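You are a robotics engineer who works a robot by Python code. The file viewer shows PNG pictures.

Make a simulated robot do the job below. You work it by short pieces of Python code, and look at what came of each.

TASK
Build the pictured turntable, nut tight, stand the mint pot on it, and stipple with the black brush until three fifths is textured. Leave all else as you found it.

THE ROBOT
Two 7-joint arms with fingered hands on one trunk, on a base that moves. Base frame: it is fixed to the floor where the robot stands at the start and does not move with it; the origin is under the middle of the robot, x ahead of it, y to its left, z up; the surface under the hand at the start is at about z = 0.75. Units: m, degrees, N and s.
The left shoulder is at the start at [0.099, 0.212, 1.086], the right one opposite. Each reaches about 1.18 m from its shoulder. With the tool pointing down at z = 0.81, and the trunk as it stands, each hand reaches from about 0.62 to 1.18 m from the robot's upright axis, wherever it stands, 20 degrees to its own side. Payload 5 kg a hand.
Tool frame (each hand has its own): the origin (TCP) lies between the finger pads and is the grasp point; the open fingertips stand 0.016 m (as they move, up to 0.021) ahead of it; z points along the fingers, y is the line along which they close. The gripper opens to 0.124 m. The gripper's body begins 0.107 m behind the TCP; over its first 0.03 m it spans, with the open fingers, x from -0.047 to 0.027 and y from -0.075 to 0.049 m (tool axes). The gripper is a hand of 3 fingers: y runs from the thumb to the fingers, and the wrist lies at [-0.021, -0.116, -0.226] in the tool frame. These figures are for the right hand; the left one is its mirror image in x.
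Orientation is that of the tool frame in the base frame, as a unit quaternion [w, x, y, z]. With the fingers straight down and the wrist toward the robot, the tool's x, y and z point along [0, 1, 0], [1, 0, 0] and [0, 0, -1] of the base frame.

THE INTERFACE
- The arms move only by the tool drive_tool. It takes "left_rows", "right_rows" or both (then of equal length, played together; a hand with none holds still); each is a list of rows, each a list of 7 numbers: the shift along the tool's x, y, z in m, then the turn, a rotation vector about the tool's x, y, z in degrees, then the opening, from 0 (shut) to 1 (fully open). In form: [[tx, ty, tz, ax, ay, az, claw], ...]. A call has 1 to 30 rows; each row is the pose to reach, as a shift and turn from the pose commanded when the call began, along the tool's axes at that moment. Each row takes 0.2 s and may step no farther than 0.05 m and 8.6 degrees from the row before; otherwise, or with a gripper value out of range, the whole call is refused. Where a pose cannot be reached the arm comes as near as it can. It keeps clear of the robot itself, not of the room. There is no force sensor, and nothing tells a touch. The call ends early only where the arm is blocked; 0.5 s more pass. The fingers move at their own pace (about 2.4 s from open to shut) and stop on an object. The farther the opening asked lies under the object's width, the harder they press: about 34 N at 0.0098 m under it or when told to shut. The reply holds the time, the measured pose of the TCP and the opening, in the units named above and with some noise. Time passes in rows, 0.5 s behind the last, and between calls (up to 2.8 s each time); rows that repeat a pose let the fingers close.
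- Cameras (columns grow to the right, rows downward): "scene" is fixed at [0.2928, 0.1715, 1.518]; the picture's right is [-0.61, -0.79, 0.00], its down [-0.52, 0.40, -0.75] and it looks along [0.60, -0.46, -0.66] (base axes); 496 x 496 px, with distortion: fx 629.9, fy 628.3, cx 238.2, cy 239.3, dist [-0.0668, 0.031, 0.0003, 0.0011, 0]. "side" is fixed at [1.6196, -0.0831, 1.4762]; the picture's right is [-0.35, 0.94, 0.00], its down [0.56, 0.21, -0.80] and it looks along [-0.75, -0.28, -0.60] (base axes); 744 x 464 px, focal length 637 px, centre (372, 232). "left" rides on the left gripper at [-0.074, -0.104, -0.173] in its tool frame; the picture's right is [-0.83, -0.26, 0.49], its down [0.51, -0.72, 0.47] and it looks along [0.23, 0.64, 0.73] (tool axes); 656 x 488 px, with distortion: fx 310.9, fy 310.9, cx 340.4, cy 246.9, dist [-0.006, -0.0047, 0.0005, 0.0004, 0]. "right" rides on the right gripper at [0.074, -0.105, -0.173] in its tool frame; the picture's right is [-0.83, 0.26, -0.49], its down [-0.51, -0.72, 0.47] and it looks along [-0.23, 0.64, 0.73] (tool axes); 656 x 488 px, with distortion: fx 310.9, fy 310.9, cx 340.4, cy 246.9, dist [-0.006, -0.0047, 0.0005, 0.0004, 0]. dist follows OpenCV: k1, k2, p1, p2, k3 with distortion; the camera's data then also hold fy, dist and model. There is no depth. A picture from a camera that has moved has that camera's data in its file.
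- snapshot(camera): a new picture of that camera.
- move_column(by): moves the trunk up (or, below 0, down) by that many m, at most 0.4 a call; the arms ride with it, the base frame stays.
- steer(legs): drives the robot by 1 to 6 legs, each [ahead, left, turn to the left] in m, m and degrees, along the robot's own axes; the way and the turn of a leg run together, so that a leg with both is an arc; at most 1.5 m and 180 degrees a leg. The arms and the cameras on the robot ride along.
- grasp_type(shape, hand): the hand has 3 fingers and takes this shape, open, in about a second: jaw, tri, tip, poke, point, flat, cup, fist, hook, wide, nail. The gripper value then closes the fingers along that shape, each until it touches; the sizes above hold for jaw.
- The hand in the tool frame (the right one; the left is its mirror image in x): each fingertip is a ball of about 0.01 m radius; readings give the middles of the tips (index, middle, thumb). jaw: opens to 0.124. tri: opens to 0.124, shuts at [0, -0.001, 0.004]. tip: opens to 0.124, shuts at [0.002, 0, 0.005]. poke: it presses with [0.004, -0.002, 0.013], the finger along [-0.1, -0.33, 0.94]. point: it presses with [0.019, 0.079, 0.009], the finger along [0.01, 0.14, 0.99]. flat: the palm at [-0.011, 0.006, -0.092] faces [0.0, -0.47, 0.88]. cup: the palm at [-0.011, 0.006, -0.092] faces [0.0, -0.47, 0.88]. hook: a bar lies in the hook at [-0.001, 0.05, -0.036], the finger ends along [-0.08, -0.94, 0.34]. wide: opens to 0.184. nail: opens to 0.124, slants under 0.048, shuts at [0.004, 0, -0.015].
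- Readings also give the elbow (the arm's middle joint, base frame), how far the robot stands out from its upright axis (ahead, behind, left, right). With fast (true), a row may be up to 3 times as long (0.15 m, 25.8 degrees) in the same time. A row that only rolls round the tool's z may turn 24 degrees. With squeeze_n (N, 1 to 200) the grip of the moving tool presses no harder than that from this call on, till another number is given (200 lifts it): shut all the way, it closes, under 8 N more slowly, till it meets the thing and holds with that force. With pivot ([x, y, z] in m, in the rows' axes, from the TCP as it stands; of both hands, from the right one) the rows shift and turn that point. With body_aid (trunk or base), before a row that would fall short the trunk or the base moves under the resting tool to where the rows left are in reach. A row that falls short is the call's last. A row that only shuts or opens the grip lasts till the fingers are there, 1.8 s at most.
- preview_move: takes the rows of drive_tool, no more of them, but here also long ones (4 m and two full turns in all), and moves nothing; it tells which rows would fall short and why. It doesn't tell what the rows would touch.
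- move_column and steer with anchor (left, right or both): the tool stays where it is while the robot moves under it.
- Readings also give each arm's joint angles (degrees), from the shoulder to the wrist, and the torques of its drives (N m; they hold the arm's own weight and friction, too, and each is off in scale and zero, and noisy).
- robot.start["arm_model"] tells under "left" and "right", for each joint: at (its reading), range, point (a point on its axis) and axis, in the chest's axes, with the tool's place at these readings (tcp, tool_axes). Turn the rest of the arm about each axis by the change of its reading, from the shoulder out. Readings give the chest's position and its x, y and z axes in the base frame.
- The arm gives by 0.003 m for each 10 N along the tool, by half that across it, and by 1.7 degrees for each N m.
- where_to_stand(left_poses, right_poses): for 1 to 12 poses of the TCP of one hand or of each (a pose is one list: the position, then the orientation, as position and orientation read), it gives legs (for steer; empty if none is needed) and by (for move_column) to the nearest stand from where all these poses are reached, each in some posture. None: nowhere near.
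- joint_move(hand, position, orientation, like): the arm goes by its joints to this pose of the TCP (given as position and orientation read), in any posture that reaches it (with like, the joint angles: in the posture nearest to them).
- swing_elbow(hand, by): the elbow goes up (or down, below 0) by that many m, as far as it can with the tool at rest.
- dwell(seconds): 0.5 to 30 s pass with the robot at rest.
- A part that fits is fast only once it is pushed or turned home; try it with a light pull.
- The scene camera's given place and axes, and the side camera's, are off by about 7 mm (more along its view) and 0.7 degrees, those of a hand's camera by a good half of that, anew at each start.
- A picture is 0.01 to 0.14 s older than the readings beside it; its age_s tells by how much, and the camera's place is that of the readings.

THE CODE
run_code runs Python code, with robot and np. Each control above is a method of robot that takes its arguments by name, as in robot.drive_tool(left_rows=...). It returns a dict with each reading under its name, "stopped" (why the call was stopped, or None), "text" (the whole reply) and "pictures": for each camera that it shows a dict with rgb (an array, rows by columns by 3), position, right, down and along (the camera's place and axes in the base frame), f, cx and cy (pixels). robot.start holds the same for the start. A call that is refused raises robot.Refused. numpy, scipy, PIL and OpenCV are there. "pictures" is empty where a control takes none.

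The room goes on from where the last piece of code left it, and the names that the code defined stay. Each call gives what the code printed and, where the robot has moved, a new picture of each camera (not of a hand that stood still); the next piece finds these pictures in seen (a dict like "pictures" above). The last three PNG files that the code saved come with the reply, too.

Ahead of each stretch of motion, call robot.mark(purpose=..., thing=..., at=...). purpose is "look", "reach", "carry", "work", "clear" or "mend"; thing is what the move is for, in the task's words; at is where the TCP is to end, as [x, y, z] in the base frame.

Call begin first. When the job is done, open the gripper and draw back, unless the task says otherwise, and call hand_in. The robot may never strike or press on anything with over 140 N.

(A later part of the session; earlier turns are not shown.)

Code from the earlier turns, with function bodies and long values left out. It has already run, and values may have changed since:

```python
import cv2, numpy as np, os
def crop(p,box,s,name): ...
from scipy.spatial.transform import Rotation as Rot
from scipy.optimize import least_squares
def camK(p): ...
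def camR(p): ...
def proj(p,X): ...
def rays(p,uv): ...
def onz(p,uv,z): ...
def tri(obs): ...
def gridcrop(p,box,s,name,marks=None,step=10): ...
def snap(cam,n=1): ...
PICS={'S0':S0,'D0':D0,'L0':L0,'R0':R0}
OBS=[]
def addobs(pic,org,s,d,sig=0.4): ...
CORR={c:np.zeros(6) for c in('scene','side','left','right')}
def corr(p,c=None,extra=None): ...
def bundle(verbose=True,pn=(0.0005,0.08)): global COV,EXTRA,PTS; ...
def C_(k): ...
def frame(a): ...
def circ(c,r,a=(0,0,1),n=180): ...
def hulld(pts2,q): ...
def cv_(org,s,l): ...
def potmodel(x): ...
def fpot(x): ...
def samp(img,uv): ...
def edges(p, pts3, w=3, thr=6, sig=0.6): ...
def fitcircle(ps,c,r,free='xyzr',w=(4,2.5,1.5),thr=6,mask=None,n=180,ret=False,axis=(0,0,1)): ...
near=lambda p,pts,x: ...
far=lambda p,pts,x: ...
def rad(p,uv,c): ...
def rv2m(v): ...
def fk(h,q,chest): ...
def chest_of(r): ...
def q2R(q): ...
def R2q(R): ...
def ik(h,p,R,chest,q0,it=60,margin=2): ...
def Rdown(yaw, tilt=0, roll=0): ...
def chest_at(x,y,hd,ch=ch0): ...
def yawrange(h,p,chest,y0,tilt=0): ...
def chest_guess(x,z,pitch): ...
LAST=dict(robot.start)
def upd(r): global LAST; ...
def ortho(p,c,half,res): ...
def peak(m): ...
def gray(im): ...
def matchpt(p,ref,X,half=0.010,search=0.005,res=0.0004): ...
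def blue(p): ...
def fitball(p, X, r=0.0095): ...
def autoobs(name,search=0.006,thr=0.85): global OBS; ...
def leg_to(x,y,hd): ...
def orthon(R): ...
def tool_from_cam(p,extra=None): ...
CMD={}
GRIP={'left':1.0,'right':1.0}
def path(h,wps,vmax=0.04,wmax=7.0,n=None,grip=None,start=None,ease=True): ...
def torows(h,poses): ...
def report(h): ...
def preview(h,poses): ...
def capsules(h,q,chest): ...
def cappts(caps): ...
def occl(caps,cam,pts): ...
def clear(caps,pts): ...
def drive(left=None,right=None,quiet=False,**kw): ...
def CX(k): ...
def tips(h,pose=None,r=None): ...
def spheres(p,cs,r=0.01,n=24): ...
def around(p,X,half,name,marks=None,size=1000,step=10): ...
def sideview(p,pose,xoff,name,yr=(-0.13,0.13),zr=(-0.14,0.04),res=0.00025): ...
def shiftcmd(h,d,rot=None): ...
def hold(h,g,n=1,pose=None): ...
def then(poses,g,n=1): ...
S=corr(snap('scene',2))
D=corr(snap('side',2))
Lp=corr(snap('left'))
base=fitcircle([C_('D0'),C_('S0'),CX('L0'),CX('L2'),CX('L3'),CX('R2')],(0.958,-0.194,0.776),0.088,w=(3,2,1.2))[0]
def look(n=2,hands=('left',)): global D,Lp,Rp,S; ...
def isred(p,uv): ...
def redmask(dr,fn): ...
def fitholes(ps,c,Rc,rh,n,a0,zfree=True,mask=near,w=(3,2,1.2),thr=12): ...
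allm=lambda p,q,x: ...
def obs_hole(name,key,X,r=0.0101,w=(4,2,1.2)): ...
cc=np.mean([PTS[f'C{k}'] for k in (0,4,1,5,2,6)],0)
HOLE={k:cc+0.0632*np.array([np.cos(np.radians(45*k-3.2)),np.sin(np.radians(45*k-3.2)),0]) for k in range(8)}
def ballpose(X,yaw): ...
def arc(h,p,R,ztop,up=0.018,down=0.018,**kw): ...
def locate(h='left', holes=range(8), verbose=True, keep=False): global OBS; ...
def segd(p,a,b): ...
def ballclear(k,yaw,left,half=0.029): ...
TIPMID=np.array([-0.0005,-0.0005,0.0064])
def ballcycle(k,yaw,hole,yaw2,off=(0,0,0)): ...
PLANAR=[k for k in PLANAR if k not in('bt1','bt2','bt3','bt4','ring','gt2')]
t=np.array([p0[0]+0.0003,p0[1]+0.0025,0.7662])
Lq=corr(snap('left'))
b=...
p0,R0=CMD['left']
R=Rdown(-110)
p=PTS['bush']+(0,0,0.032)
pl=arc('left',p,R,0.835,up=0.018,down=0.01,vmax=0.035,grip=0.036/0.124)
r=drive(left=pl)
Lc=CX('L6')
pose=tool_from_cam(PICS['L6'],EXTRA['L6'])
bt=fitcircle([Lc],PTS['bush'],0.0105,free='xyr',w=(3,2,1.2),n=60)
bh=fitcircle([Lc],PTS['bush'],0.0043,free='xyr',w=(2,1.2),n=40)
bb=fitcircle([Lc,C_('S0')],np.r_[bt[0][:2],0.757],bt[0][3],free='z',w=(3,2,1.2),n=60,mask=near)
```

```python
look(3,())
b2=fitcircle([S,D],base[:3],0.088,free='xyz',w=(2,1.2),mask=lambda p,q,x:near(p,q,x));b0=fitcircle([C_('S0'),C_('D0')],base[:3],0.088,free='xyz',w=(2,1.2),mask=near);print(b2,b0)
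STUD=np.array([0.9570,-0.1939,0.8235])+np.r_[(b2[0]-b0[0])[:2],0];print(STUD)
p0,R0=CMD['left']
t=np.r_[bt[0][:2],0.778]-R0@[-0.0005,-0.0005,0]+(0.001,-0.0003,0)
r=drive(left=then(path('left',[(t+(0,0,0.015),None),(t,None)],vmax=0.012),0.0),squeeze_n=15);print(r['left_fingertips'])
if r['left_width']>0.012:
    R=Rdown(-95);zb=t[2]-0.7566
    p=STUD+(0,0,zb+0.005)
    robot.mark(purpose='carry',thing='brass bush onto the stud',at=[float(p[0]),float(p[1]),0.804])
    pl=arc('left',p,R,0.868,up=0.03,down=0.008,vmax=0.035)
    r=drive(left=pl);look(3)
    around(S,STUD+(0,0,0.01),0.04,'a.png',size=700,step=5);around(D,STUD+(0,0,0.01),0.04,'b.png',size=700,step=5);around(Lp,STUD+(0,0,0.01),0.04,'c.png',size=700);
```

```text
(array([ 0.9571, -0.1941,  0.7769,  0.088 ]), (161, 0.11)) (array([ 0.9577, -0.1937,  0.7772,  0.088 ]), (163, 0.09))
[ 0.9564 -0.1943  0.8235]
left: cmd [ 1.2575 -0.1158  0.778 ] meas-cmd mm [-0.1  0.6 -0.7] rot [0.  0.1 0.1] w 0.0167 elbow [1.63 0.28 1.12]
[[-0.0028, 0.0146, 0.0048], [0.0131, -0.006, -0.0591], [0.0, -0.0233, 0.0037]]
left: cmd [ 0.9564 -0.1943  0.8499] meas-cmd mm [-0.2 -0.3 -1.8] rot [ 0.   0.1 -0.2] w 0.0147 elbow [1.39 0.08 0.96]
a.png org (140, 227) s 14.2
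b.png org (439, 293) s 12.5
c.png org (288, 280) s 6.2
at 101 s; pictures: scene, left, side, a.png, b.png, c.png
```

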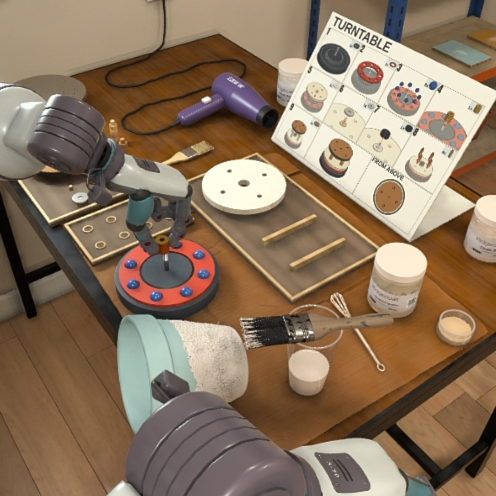

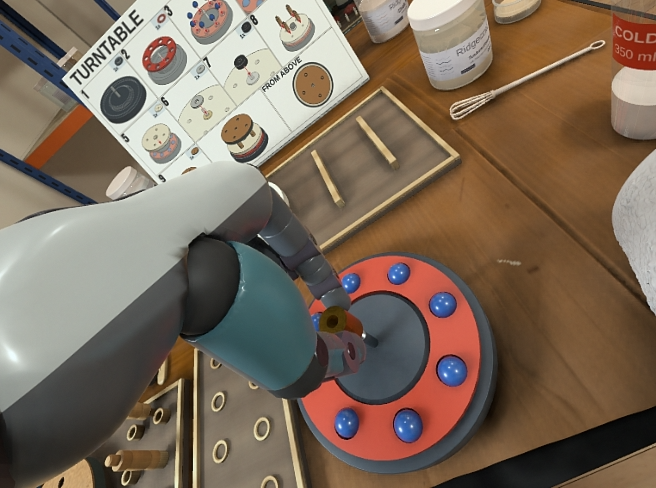

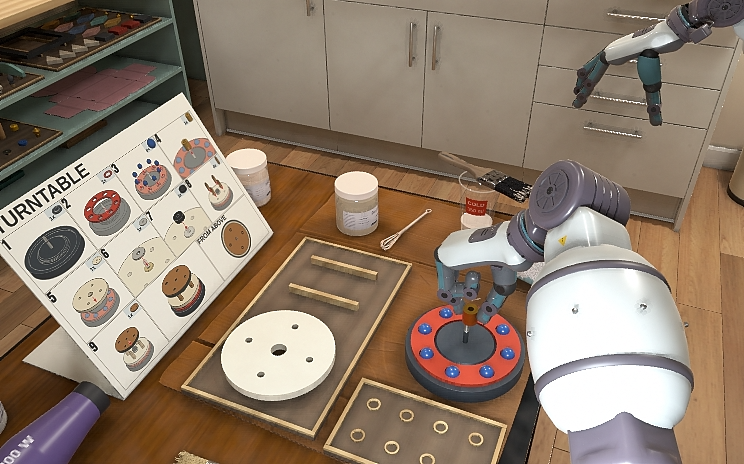

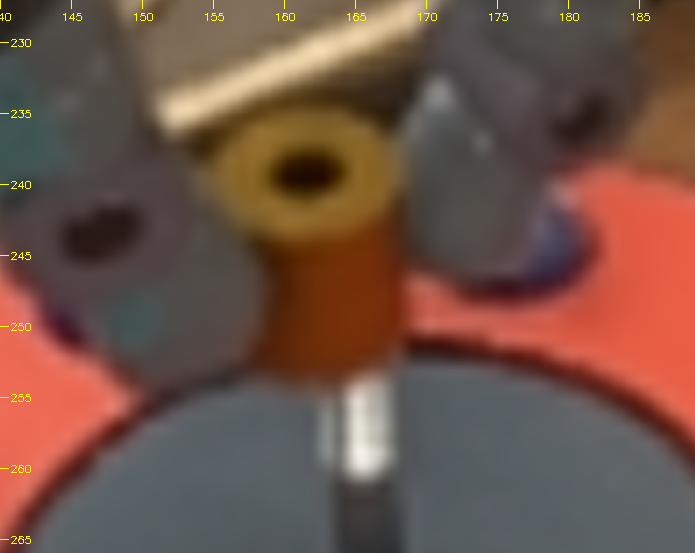

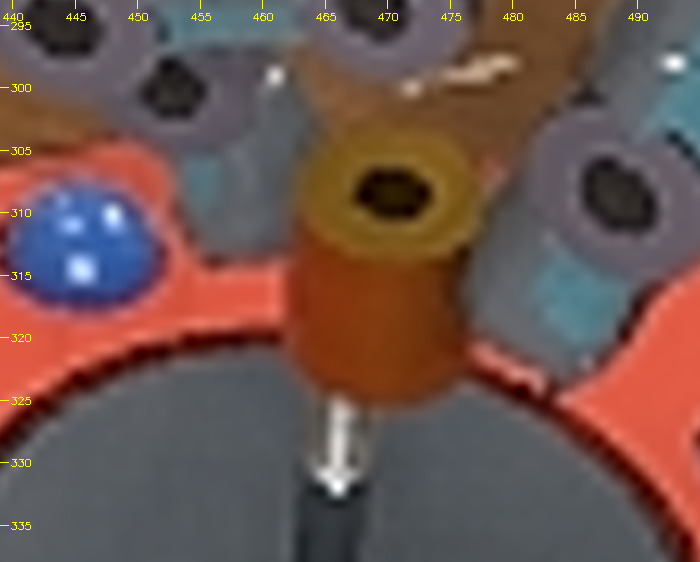

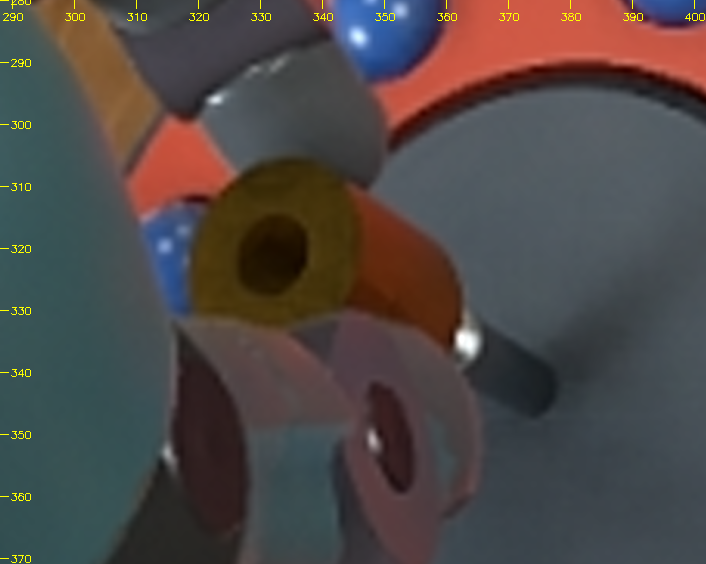

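```python
X,e=tri([(S,(161.55,239.25)),(D,(470.44,308.44))]);print(X,e)
h=fitcircle([S,D],X,0.0045,free='xyz',w=(1.5,1.0),n=40);print(h)
tp=fitcircle([S,D],X,0.0109,free='xyz',w=(1.5,1.0),n=60);print(tp)
bo=fitcircle([S,D],h[0][:3]-(0,0,0.0228),0.0109,free='xy',w=(1.5,1.0),n=60,mask=near);print(bo)
def cylsil(p,a,b,r,n=12):
    out=[]
    for s in(-1,1):
        d=(b-a)/np.linalg.norm(b-a);u=np.cross(d,(a+b)/2-p['position']);u/=np.linalg.norm(u)
        out.append(np.linspace(a,b,n)+s*r*u)
    return out
def fitcyl(ps,a,b,r,free='ab',w=(1.5,1.0),thr=5,sides=None):
    # fits the x,y of an upright-ish cylinder's two ends to its side outlines
    x=np.r_[a[:2],b[:2]]
    def ends(x): 
        if free=='ab': return np.r_[x[:2],a[2]],np.r_[x[2:],b[2]]
        return np.r_[x[:2],a[2]],np.r_[x[:2]+(b-a)[:2],b[2]]
    for ww in w:
        E=[[edges(p,c,ww,thr) for c in cylsil(p,*ends(x),r)] for p in ps]
        f=lambda y:np.concatenate([((proj(p,c)-e)*n).sum(1)[ok&(True if sides is None else bool(sides[i][j]))] for i,(p,Ep) in enumerate(zip(ps,E)) for j,(c,(e,n,ok)) in enumerate(zip(cylsil(p,*ends(y),r),Ep))]+[(y-x)*30])
        s=least_squares(f,x,loss='cauchy',f_scale=0.3,x_scale=1e-3);x=s.x
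    return ends(x),(len(s.fun)-4,round(float(np.median(np.abs(s.fun))),2))
print('stud',fitcyl([S,D],np.r_[STUD[:2],0.786],np.r_[STUD[:2],0.805],0.004,free='a'))
mk=np.r_[circ(h[0][:3],0.0045,n=20),circ(h[0][:3],0.0109,n=40),circ(bo[0][:3],0.0109,n=40),circ(np.r_[STUD[:2],0.783],0.004,n=20),circ(np.r_[STUD[:2],0.807],0.004,n=20)]
around(S,STUD-(0,0,0.002),0.045,'a.png',proj(S,mk),size=800,step=5);around(D,STUD-(0,0,0.002),0.045,'b.png',proj(D,mk),size=800,step=5);around(Lp,STUD,0.04,'c.png',proj(Lp,mk),size=700);
```

```text
[ 0.9581 -0.1909  0.8512] [array([ 0.1, -0. ]), array([0.1, 0.1])]
(array([ 0.9582, -0.191 ,  0.8513,  0.0045]), (80, 0.26))
(array([ 0.9581, -0.1913,  0.8511,  0.0109]), (109, 0.21))
(array([ 0.958 , -0.1908,  0.8285,  0.0109]), (49, 0.15))
stud ((array([ 0.9572, -0.194 ,  0.786 ]), array([ 0.9572, -0.194 ,  0.805 ])), (38, 0.16))
a.png org (137, 230) s 14.5
b.png org (435, 297) s 12.8
c.png org (296, 286) s 6.4
at 101 s; pictures: a.png, b.png, c.png
```

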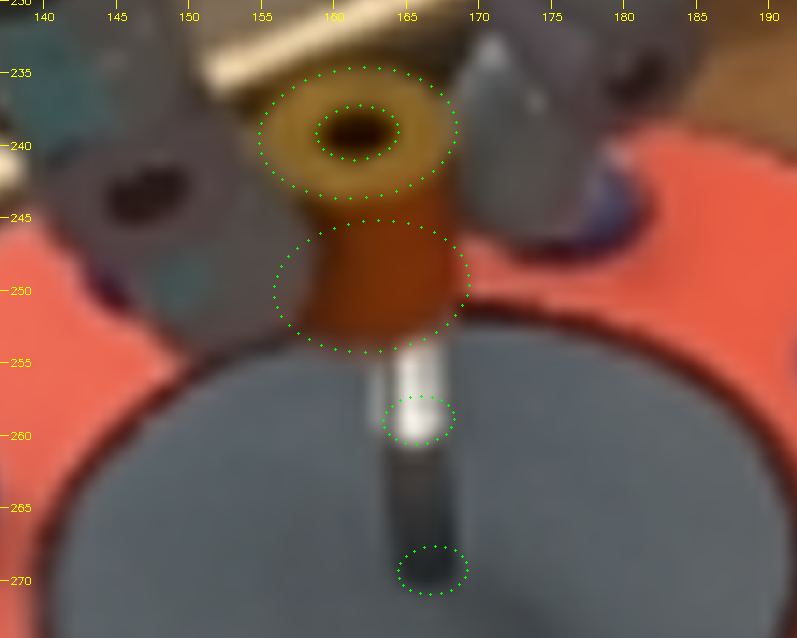

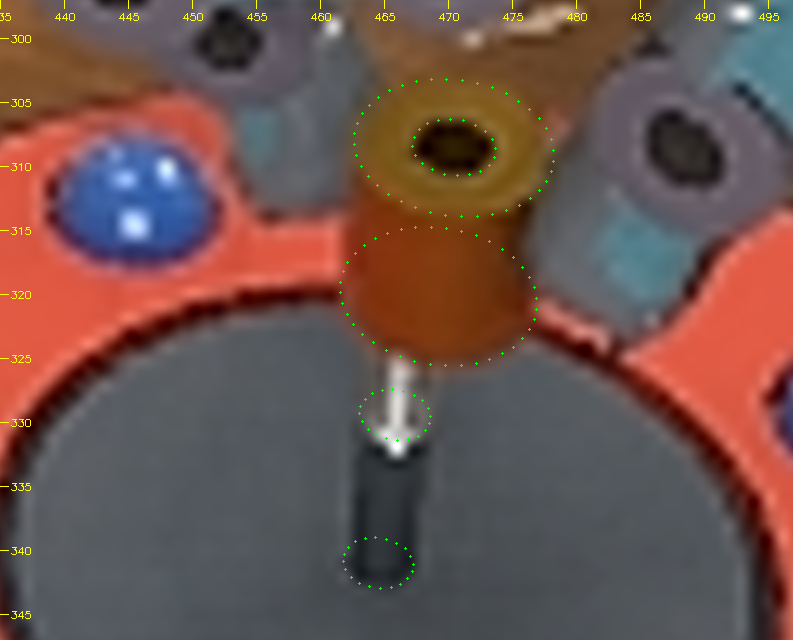

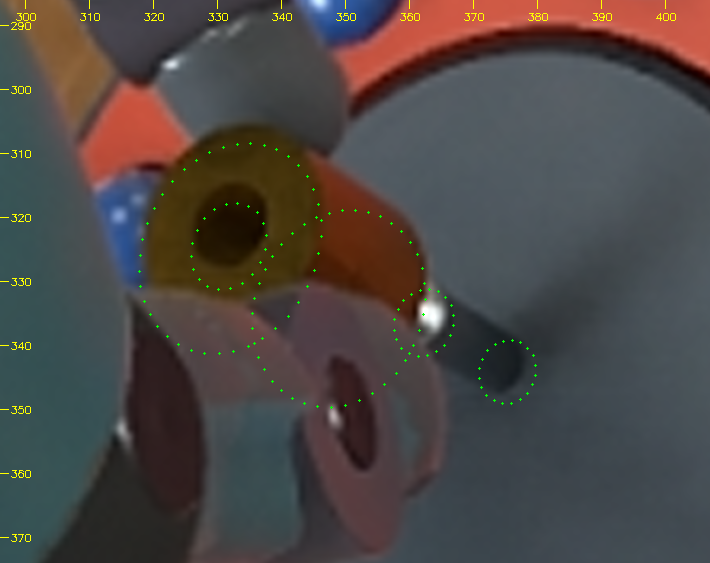

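```python
STUD=np.array([0.9572,-0.1940,0.8235])
def nudge(h,d,n=2,rot=None,**kw):
    p0,R0=CMD[h];R=R0 if rot is None else Rot.from_rotvec(np.radians(rot)).as_matrix()@R0
    return drive(**{h:path(h,[(p0+np.array(d),R)],n=n,ease=n>2)},**kw)
nudge('left',(-0.0008,-0.0031,-0.0028))
look(3,())
X=h[0][:3]+(-0.0008,-0.0031,-0.0028)
h=fitcircle([S,D],X,0.0045,free='xyz',w=(2,1.0),n=40);tp=fitcircle([S,D],h[0][:3],0.0109,free='xyz',w=(1.5,1.0),n=60)
bo=fitcircle([S,D],h[0][:3]-(0,0,0.0228),0.0109,free='xy',w=(1.5,1.0),n=60,mask=near)
print([np.round((x[0][:3]-STUD)*1e3,2) for x in(h,tp,bo)])
```

```text
left: cmd [ 0.9556 -0.1974  0.8471] meas-cmd mm [ 0.2 -1.3 -0.3] rot [ 0.   0.1 -0.2] w 0.0147 elbow [1.38 0.07 0.96]
[array([-0.27, -0.41, 25.29]), array([-0.03, -0.37, 25.26]), array([-0.27, -0.46,  2.49])]
at 101 s; pictures: scene, left, side
```

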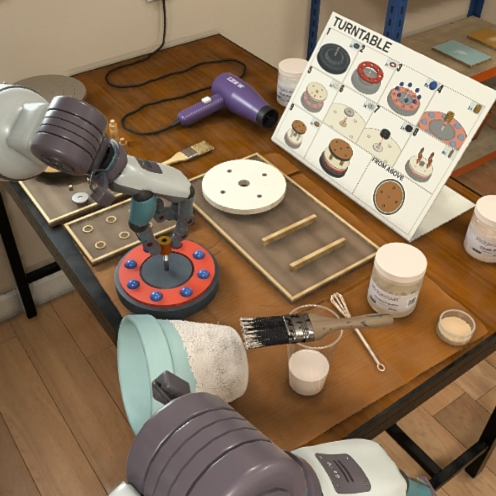

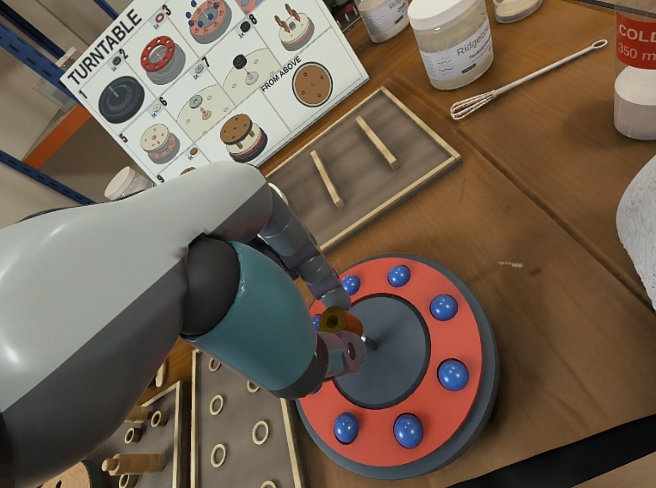

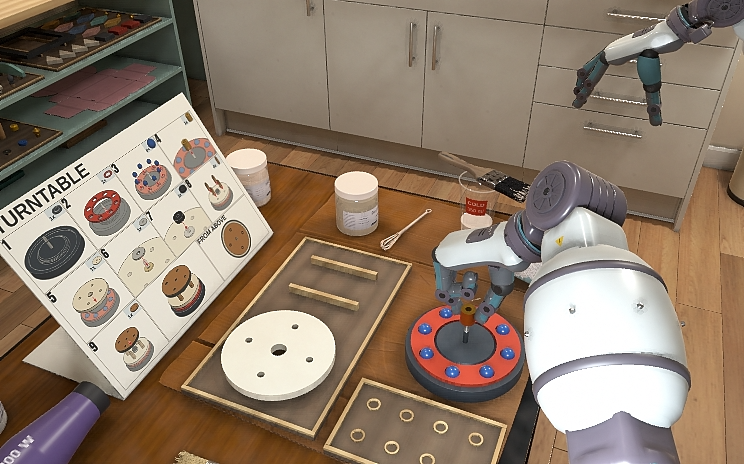

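```python
def bushtop(X):
    h=fitcircle([S,D],X,0.0045,free='xyz',w=(2,1.0),n=40);tp=fitcircle([S,D],h[0][:3],0.0109,free='xyz',w=(1.5,1.0),n=60);print(np.round((h[0][:3]-STUD)*1e3,2),np.round((tp[0][:3]-STUD)*1e3,2),tp[1]);return tp[0][:3]
p0,R0=CMD['left']
drive(left=path('left',[(p0+(0.0002,0.0004,-0.002),None),(p0+(0.0002,0.0004,-0.009),None)],n=4))
look(2,());X=bushtop(tp[0][:3]+(0,0,-0.009))
if X[2]-STUD[2]<0.0185:
    dz=(X[2]-0.0228)-0.7828
    print(dz);nudge('left',(0,0,-dz-0.0003),n=6)
    look(2);X=bushtop(X-(0,0,dz))
    around(S,X,0.04,'a.png',size=700,step=5);around(D,X,0.04,'b.png',size=700,step=5)
```

```text
left: cmd [ 0.9558 -0.197   0.8381] meas-cmd mm [-0.3 -0.5 -0.5] rot [ 0.1 -0.  -0.2] w 0.0147 elbow [1.39 0.08 0.95]
[-0.08 -0.36 16.02] [-0.42 -0.56 15.8 ] (117, 0.17)
0.03370193936199517
left: cmd [ 0.9558 -0.197   0.8041] meas-cmd mm [ 0.7 -0.7 -0.3] rot [ 0.   0.1 -0.2] w 0.0147 elbow [1.38 0.09 0.95]
[ -0.9   -2.37 -17.13] [ -0.51  -0.35 -17.16] (108, 0.13)
a.png org (141, 239) s 14.4
b.png org (438, 307) s 12.7
at 104 s; pictures: scene, left, side, a.png, b.png
```

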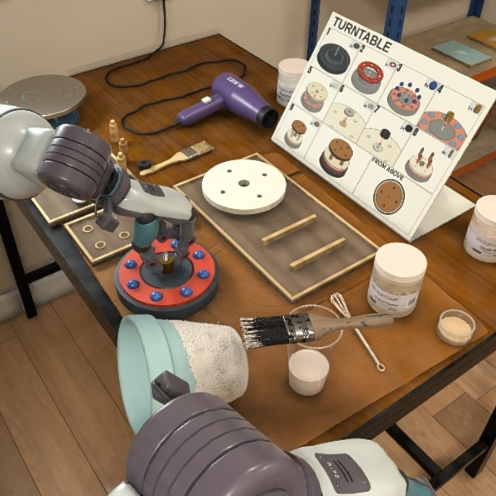

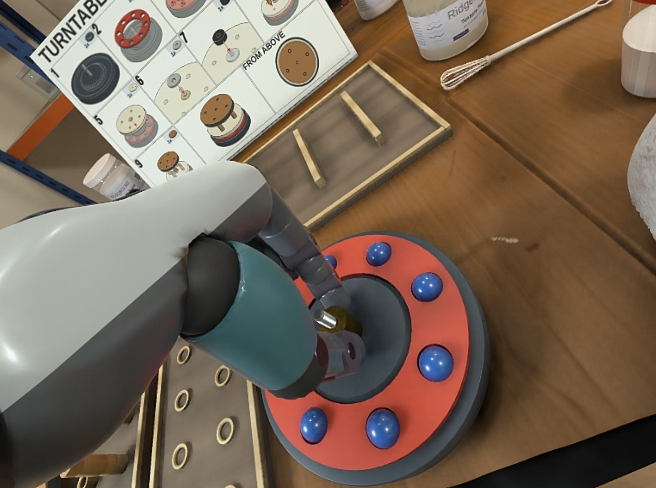

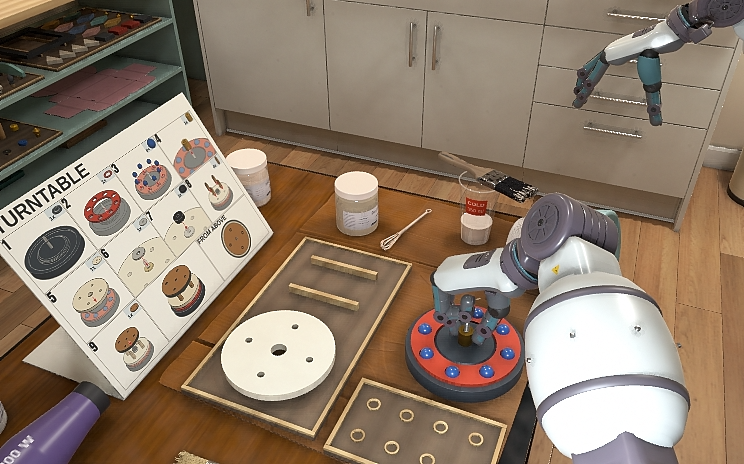

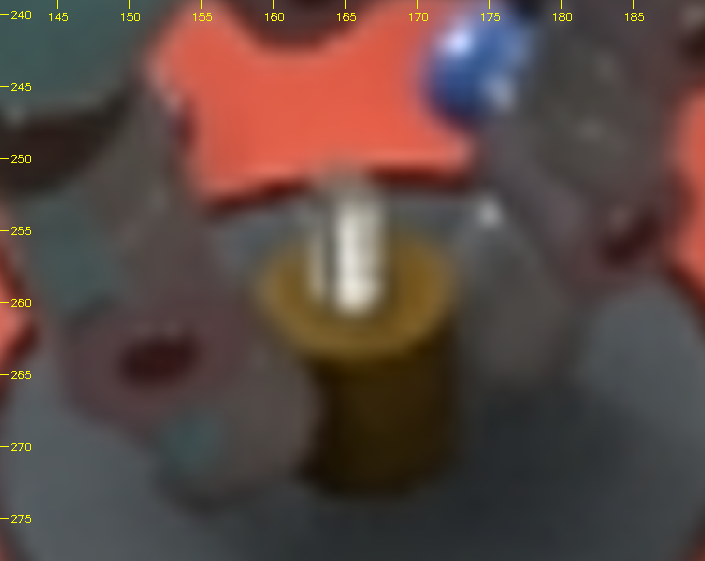

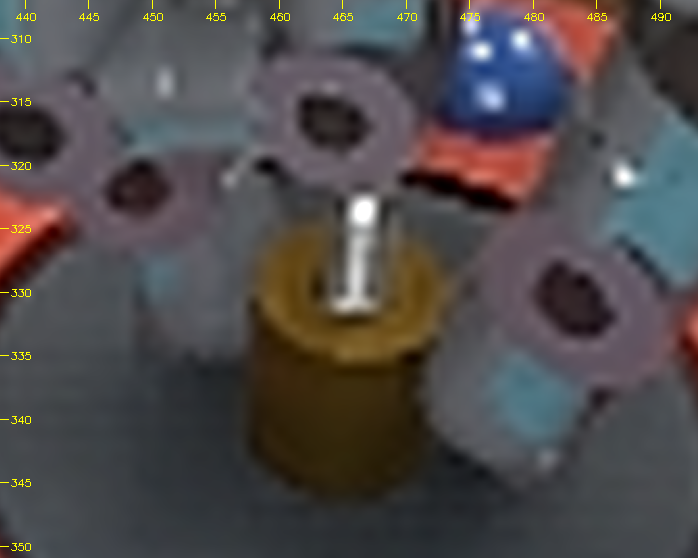

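```python
p0,R0=CMD['left']
robot.mark(purpose='clear',thing='brass bush',at=[0.99,-0.27,0.865])
pl=hold('left',0.036/0.124)
pl+=[(p,R,0.036/0.124) for p,R,g in path('left',[(p0+(0,0,0.04),None),((0.99,-0.27,0.865),Rdown(-92))],vmax=0.035)]
drive(left=pl)
white=fitcircle([C_('D0'),C_('S0'),CX('L3'),CX('L2')],PTS['Wc'],0.082,w=(2,1.2),mask=far)[0];print(white,PTS['Wc'])
g=np.array([white[0]-0.002,white[1]+0.0015,0.771])
robot.mark(purpose='reach',thing='white plate',at=[float(a) for a in g])
r=upd(robot.grasp_type(shape='wide',hand='left'));GRIP['left']=1.0
r=drive(left=path('left',[(g+(-0.008,0.015,0.06),Rdown(-90)),(g+(0,0,0.028),None)],vmax=0.035));print(r['left_fingertips'])
Lc,pose=locate(holes=[]);look(2,())
w=fitcircle([Lc],white[:3],0.082,free='xy',w=(3,1.5),mask=far);print(w)
T=tips('left');around(D,white[:3],0.13,'a.png',spheres(D,T))
```

```text
left: cmd [ 0.99  -0.27   0.865] meas-cmd mm [-0.2 -1.6 -0.1] rot [ 0.2 -0.1 -0.3] w 0.035 elbow [1.39 0.05 0.98]
[ 1.0692 -0.4429  0.7863  0.0821] [ 1.0695 -0.4426  0.7863]
left: cmd [ 1.0672 -0.4414  0.799 ] meas-cmd mm [-0.7 -0.5 -2.4] rot [0.2 0.  0.2] w 0.1834 elbow [1.36 0.02 1.  ]
[[-0.0086, 0.1007, -0.0187], [0.0159, 0.1014, -0.0181], [-0.0008, -0.1032, -0.0197]]
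marks ['W1', 'W2', 'W3'] rms 0.57 cam-cmd [ 0.4  1.6 -2.1] [ 0.18 -0.03  0.1 ]
(array([ 1.0696, -0.4434,  0.7863,  0.082 ]), (43, 0.18))
a.png org (188, 277) s 5.6
at 110 s; pictures: scene, left, side, a.png
```

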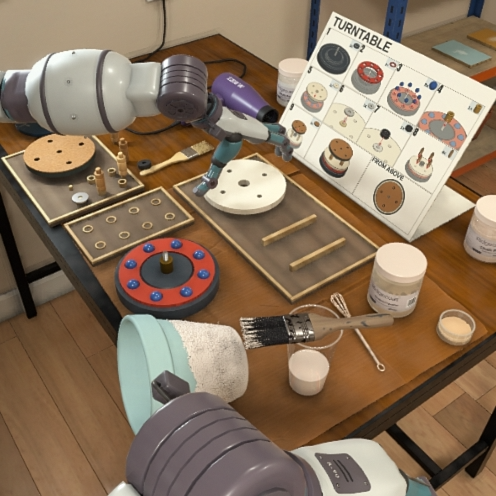

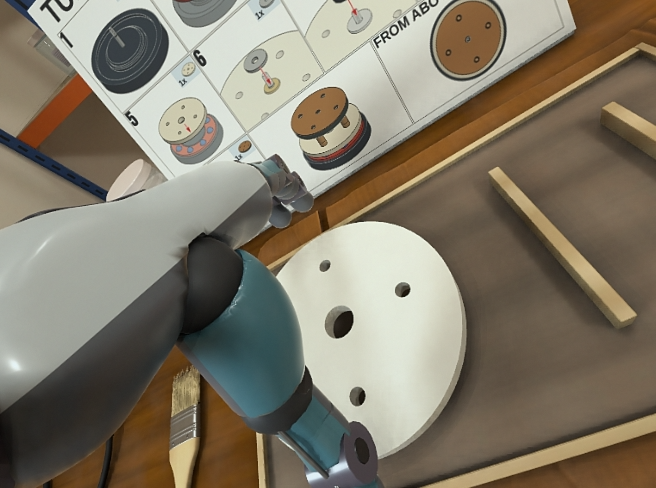

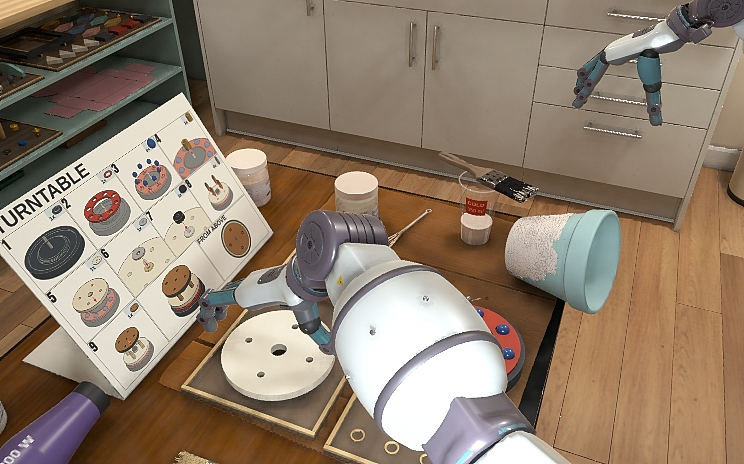

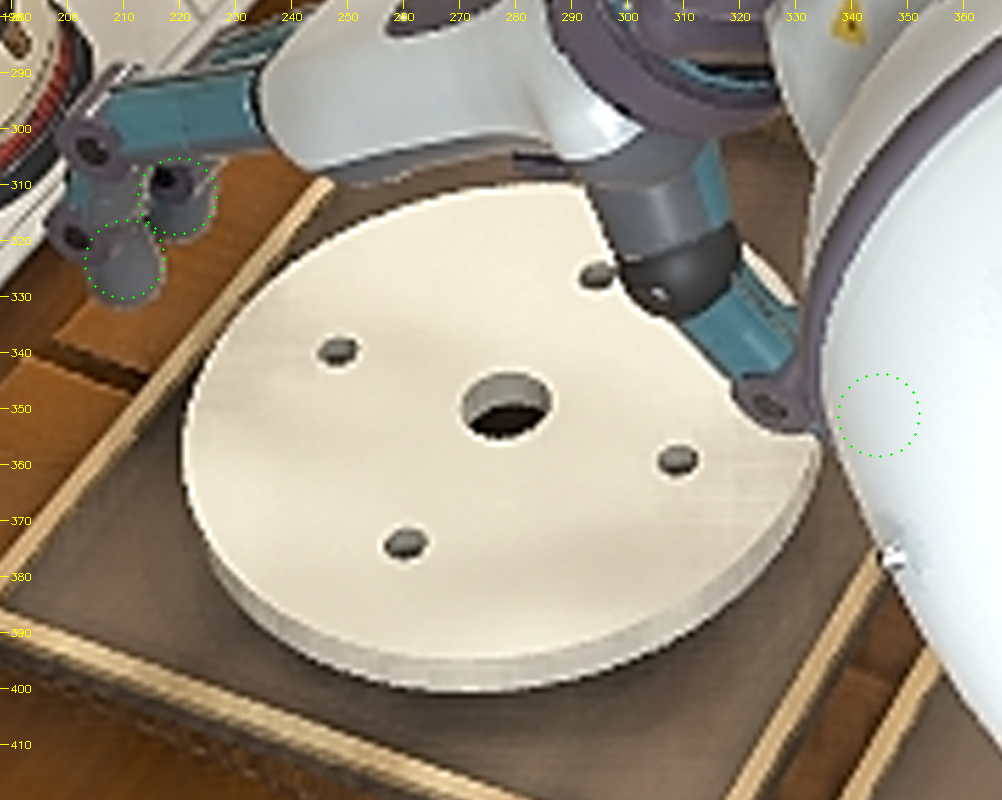

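```python
shiftcmd('left',(0,0.0005,-0.0012))
g=np.array([1.0673,-0.4452,0.7750])
r=drive(left=then(path('left',[(g+(0,0,0.012),None),(g,None)],vmax=0.012),0.82),squeeze_n=30);print(r['left_fingertips'])
PLANAR=[k for k in PLANAR if k[0]!='W']
look(2)
def whitepose(X,ps=None,a0=None):
    ps=ps or [S,D]
    o=fitcircle(ps,X,0.0119,free='xyz',w=(3,1.5,1),n=48,mask=lambda p,q,x:~far(p,q,x));return o
wp=whitepose(white[:3]);print(wp)
off=CMD['left'][0]-wp[0][:3]
tgt=np.r_[STUD[:2]+off[:2],STUD[2]+0.006+0.013+off[2]]
robot.mark(purpose='carry',thing='white plate onto the balls',at=[float(tgt[0]),float(tgt[1]),0.792])
r=drive(left=path('left',[(g+(0,0,0.02),None)],n=3));print(r['left_fingertips'])
look(2);print(whitepose(white[:3]+(0,0,0.02)))
sideview(D,CMD['left'],0,'a.png');sideview(S,CMD['left'],0,'b.png')
```

```text
left: cmd [ 1.0673 -0.4452  0.775 ] meas-cmd mm [-1.3 -0.7  0.7] rot [ 0.2 -0.1 -0. ] w 0.1645 elbow [1.36 0.02 1.  ]
[[-0.0095, 0.09, -0.0093], [0.0161, 0.0899, -0.0083], [0.0, -0.0941, -0.0102]]
(array([ 1.0694, -0.4456,  0.7868,  0.0119]), (48, 0.07))
left: cmd [ 1.0673 -0.4452  0.795 ] meas-cmd mm [-1.  -0.4  0.7] rot [ 0.  -0.1 -0.1] w 0.1539 elbow [1.36 0.02 1.  ]
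[[-0.0081, 0.0796, -0.0042], [0.0162, 0.0843, -0.0053], [0.0, -0.0787, -0.0043]]
(array([ 1.0662, -0.4397,  0.8054,  0.0119]), (19, 0.3))
at 114 s; pictures: scene, left, side, a.png, b.png
```

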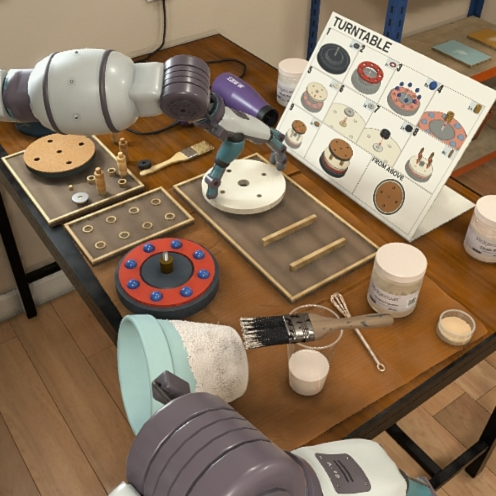

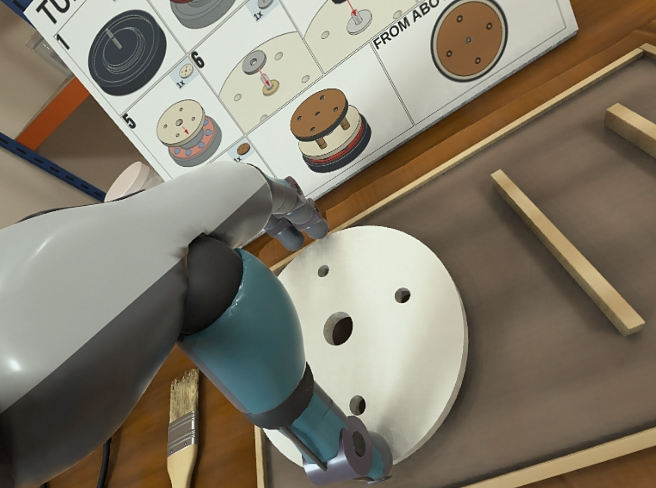

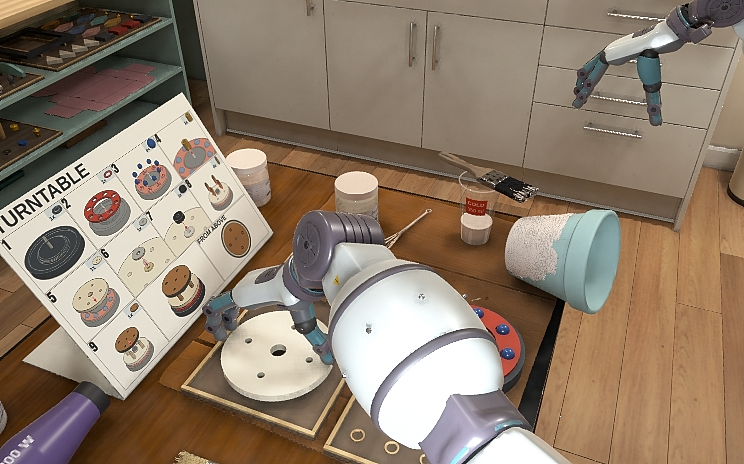

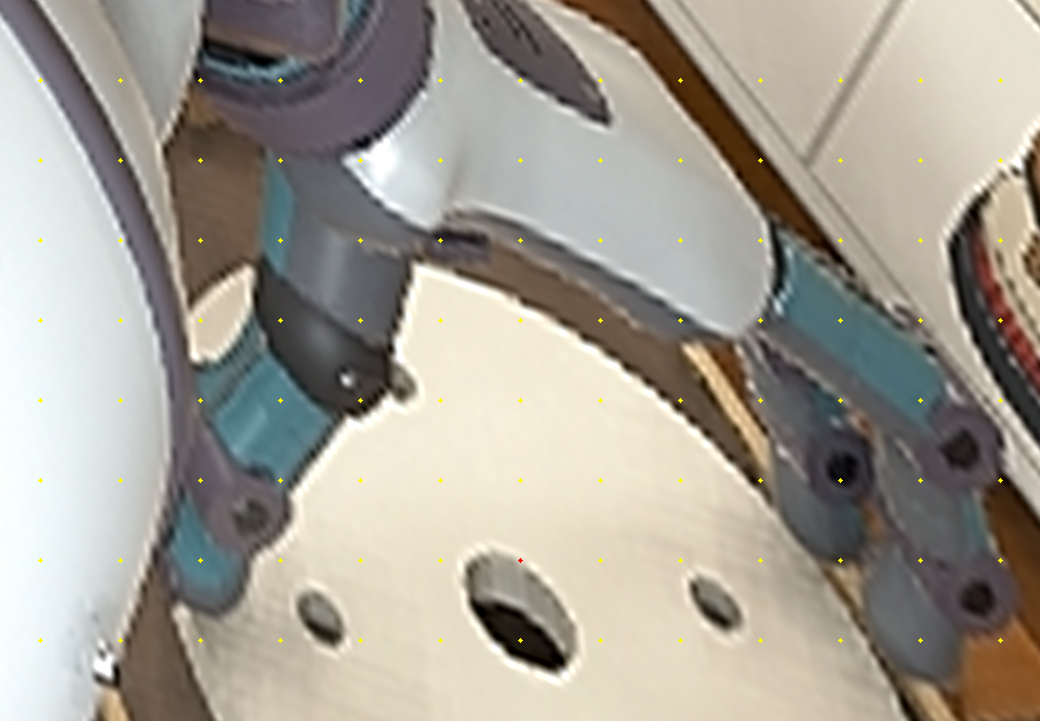

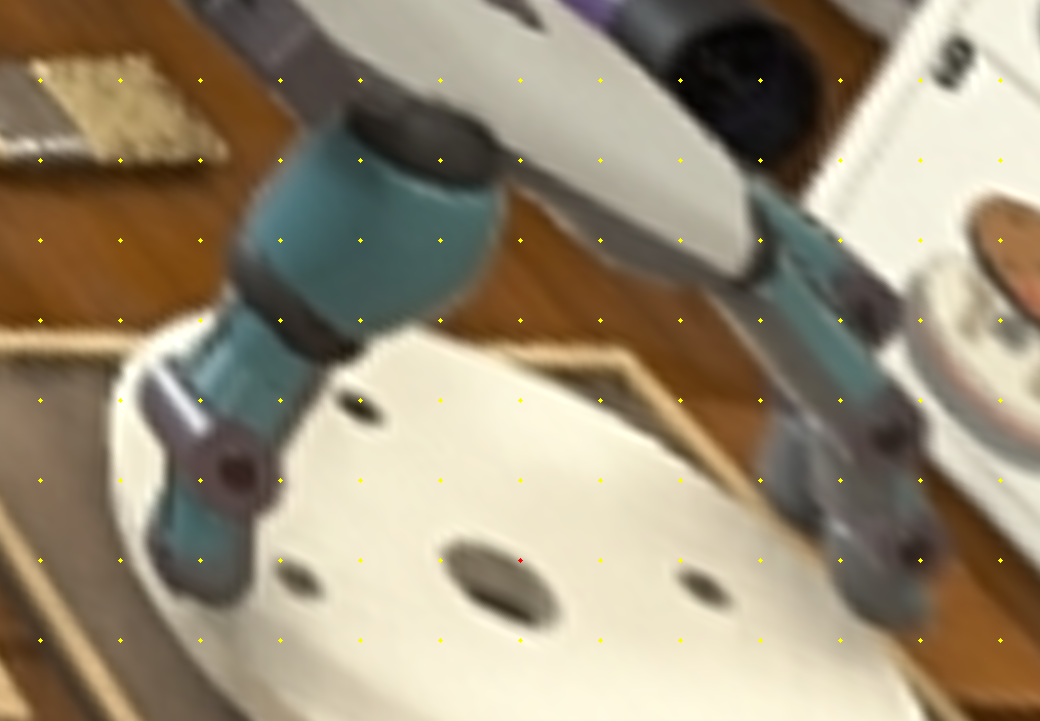

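```python
wp=whitepose(np.array([1.0694,-0.4456,0.7865]));print(wp)
wo=fitcircle([S,D],wp[0][:3],0.0821,free='xyz',w=(2,1.2),mask=far);print(wo)
wc=np.r_[wp[0][:2],0.7865]
g=np.array([wc[0]-0.0015,wc[1]-0.0005,0.7778]);R=Rdown(-90,-1.2)
robot.mark(purpose='mend',thing='white plate, grip anew',at=[float(a) for a in g])
pl=hold('left',0.97)+[(p,R_,0.97) for p,R_,_ in path('left',[(g,R)],n=3)]
r=drive(left=then(pl,0.82),squeeze_n=19);print(r['left_fingertips'],tips('left'))
look(2);print(whitepose(wc))
sideview(D,CMD['left'],0,'a.png');sideview(S,CMD['left'],0,'b.png')
```

```text
(array([ 1.0706, -0.443 ,  0.787 ,  0.0119]), (48, 0.14))
(array([ 1.0703, -0.4427,  0.7863,  0.0821]), (145, 0.13))
left: cmd [ 1.0691 -0.4435  0.7778] meas-cmd mm [-0.4 -2.5  0.6] rot [ 0.2 -0.2 -0. ] w 0.1612 elbow [1.35 0.02 1.  ]
[[-0.0093, 0.0881, -0.0071], [0.0156, 0.0872, -0.0055], [-0.0008, -0.0923, -0.009]] [[ 1.0598 -0.5317  0.7831]
 [ 1.0847 -0.5308  0.7815]
 [ 1.0683 -0.3514  0.7887]]
(array([ 1.0705, -0.444 ,  0.7868,  0.0119]), (48, 0.11))
at 117 s; pictures: scene, left, side, a.png, b.png
```

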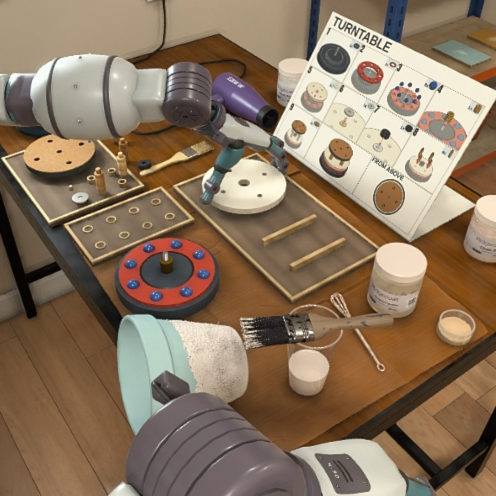

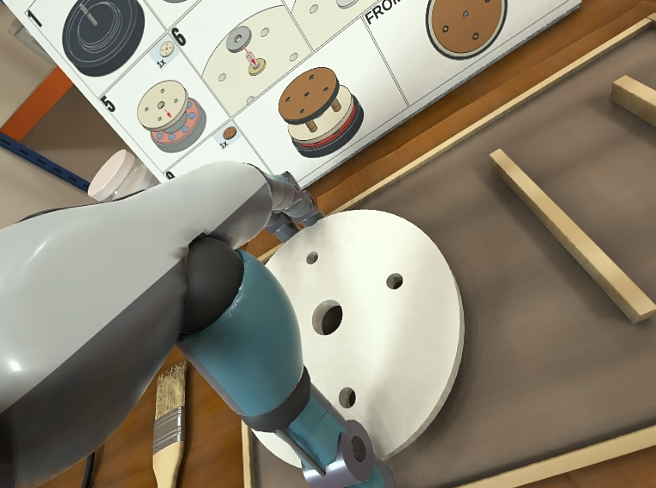

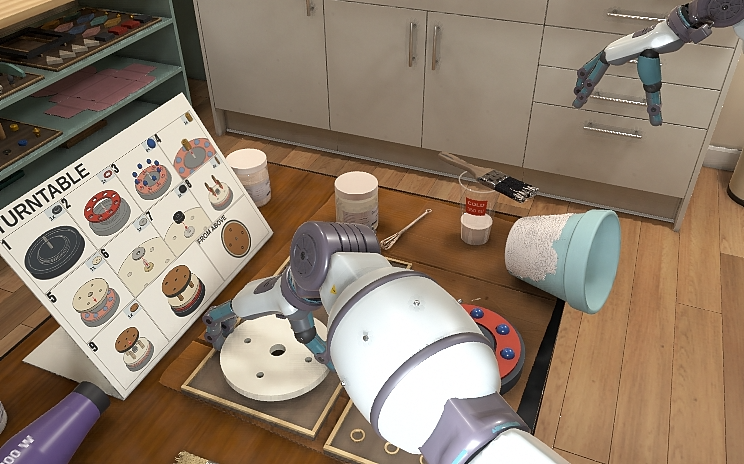

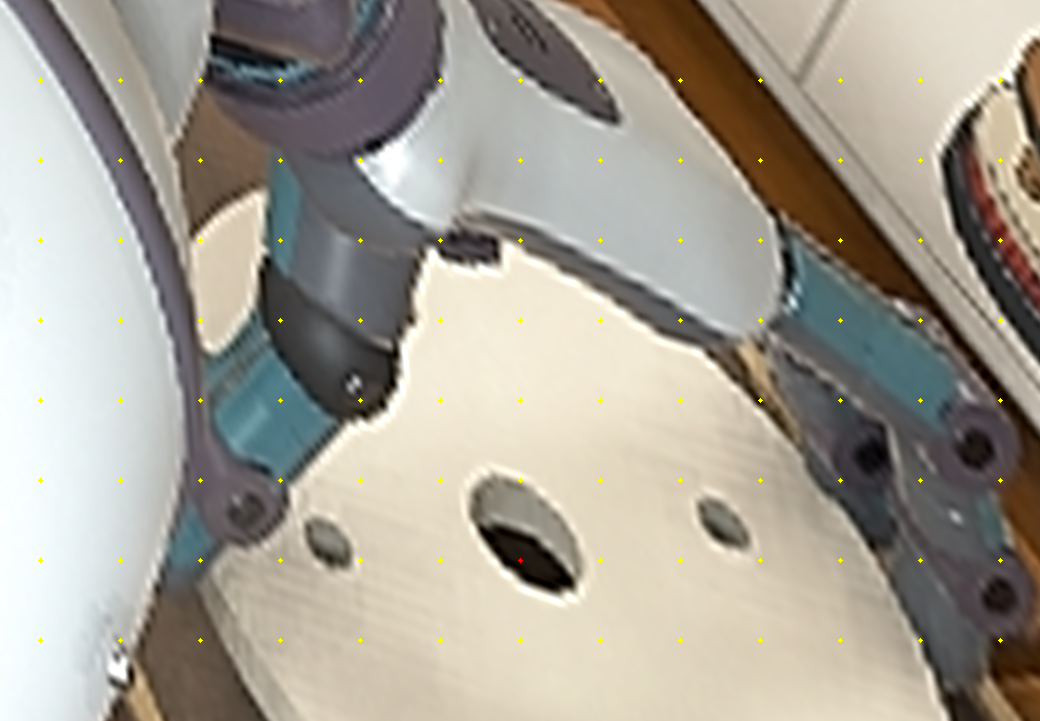

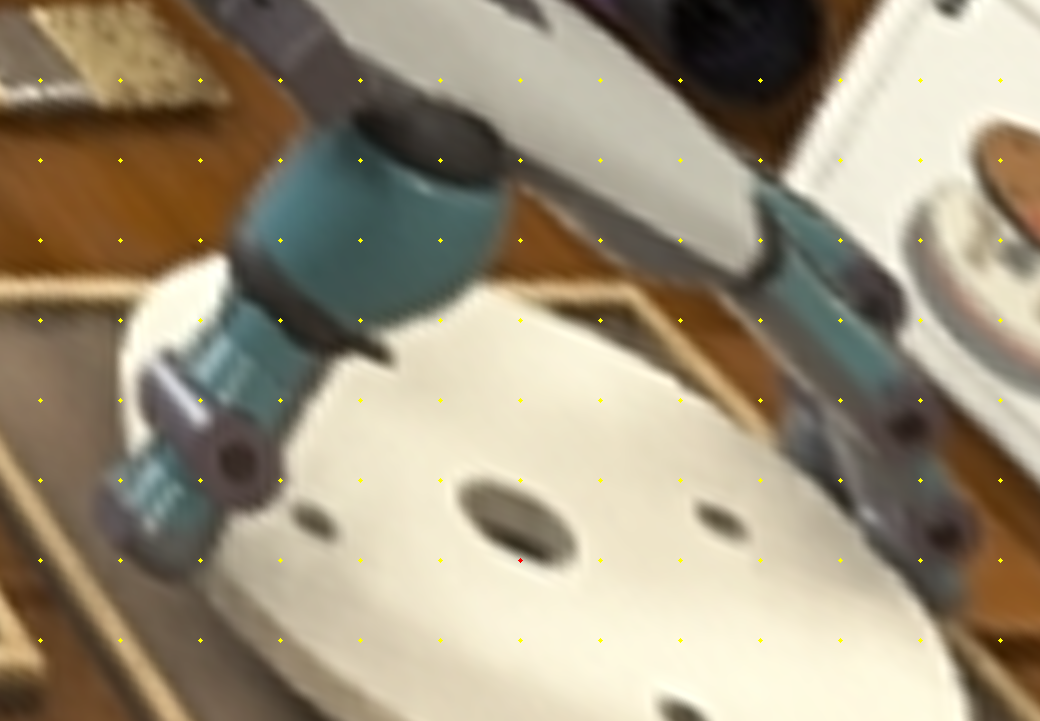

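```python
p0,R0=CMD['left']
g=p0+(0,0.0062,0.001)
pl=hold('left',0.995)+[(p,R_,0.995) for p,R_,_ in path('left',[(g,R0)],n=1)]
r=drive(left=then(pl,0.0),squeeze_n=4);print(r['left_fingertips'])
look(1,());print(whitepose(wc+(0,-0.001,0)))
```

```text
left: cmd [ 1.0691 -0.4373  0.7788] meas-cmd mm [ 0.7 -2.5  0.6] rot [ 0.1 -0.2 -0. ] w 0.1689 elbow [1.36 0.02 1.  ]
[[-0.0089, 0.0924, -0.0109], [0.0161, 0.0945, -0.0114], [-0.0005, -0.0913, -0.0095]]
(array([ 1.0705, -0.4405,  0.7867,  0.0119]), (48, 0.14))
at 121 s; pictures: scene, left, side
```

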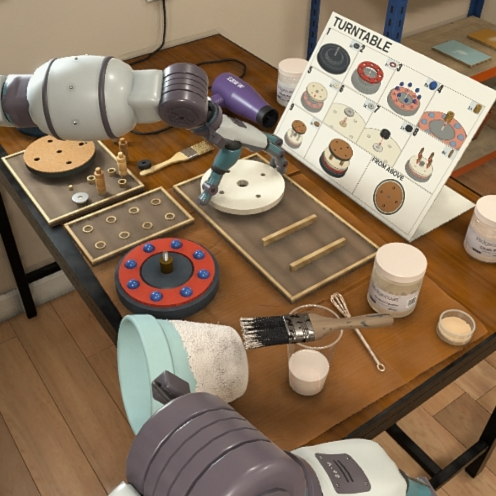

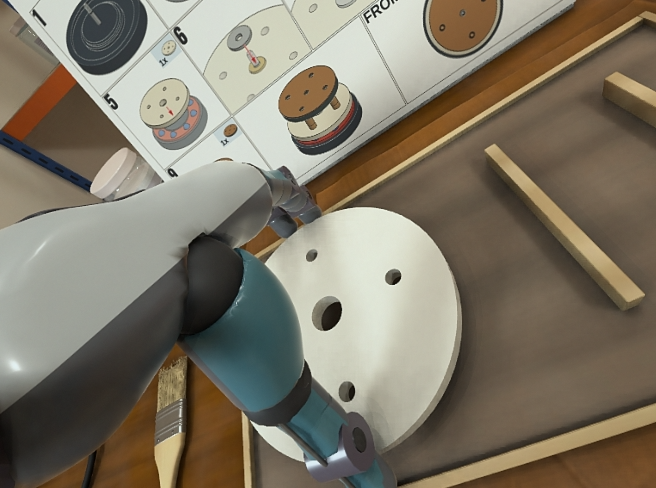

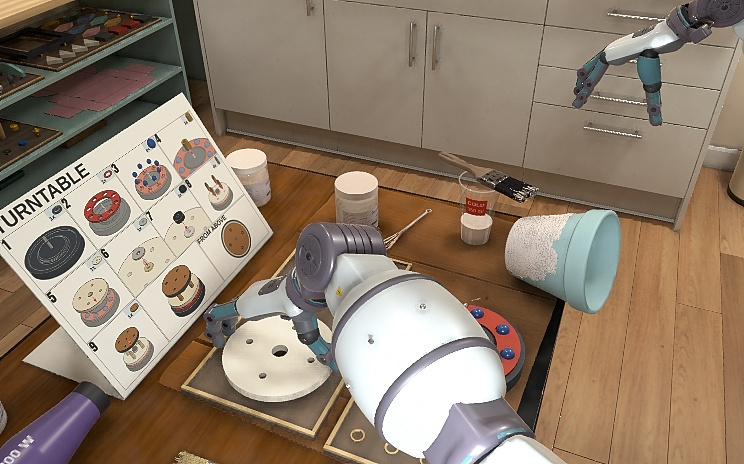

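```python
r=drive(left=hold('left',0.0,2),squeeze_n=16);print(r['left_fingertips'])
print(r['left_joint torques']);tq0=np.array(r['left_joint torques'])
p0,R0=CMD['left']
robot.mark(purpose='carry',thing='white plate onto the balls',at=[0.956,-0.192,0.795])
r=drive(left=path('left',[(p0+(0,0,0.012),None)],n=3));print(r['left_fingertips'],np.array(r['left_joint torques'])-tq0)
look(2);print(whitepose(np.array([1.0705,-0.4405,0.7985])),whitepose(np.array([1.0705,-0.4405,0.7865])))
sideview(D,CMD['left'],0,'a.png');sideview(S,CMD['left'],0,'b.png')
```

```text
left: cmd [ 1.0691 -0.4373  0.7788] meas-cmd mm [ 0.5 -2.3  1.1] rot [ 0.2 -0.2 -0. ] w 0.1659 elbow [1.36 0.02 1.  ]
[[-0.0085, 0.0896, -0.01], [0.0156, 0.0902, -0.0096], [0.0001, -0.0891, -0.0076]]
[37.15, 2.33, 14.95, 11.72, -0.77, 0.53, -0.46]
left: cmd [ 1.0691 -0.4373  0.7908] meas-cmd mm [-1.9 -0.9  0.3] rot [ 0.2 -0.2 -0. ] w 0.1542 elbow [1.36 0.02 1.  ]
[[-0.0081, 0.0802, -0.0043], [0.0158, 0.0837, -0.0066], [-0.0005, -0.0728, -0.0013]] [-0.58 -0.97 -0.11 -0.65  0.37 -0.31  0.01]
(array([ 1.0697, -0.4382,  0.8009,  0.0119]), (15, 0.31)) (array([ 1.0696, -0.441 ,  0.7868,  0.0119]), (13, 0.26))
at 122 s; pictures: scene, left, side, a.png, b.png
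```

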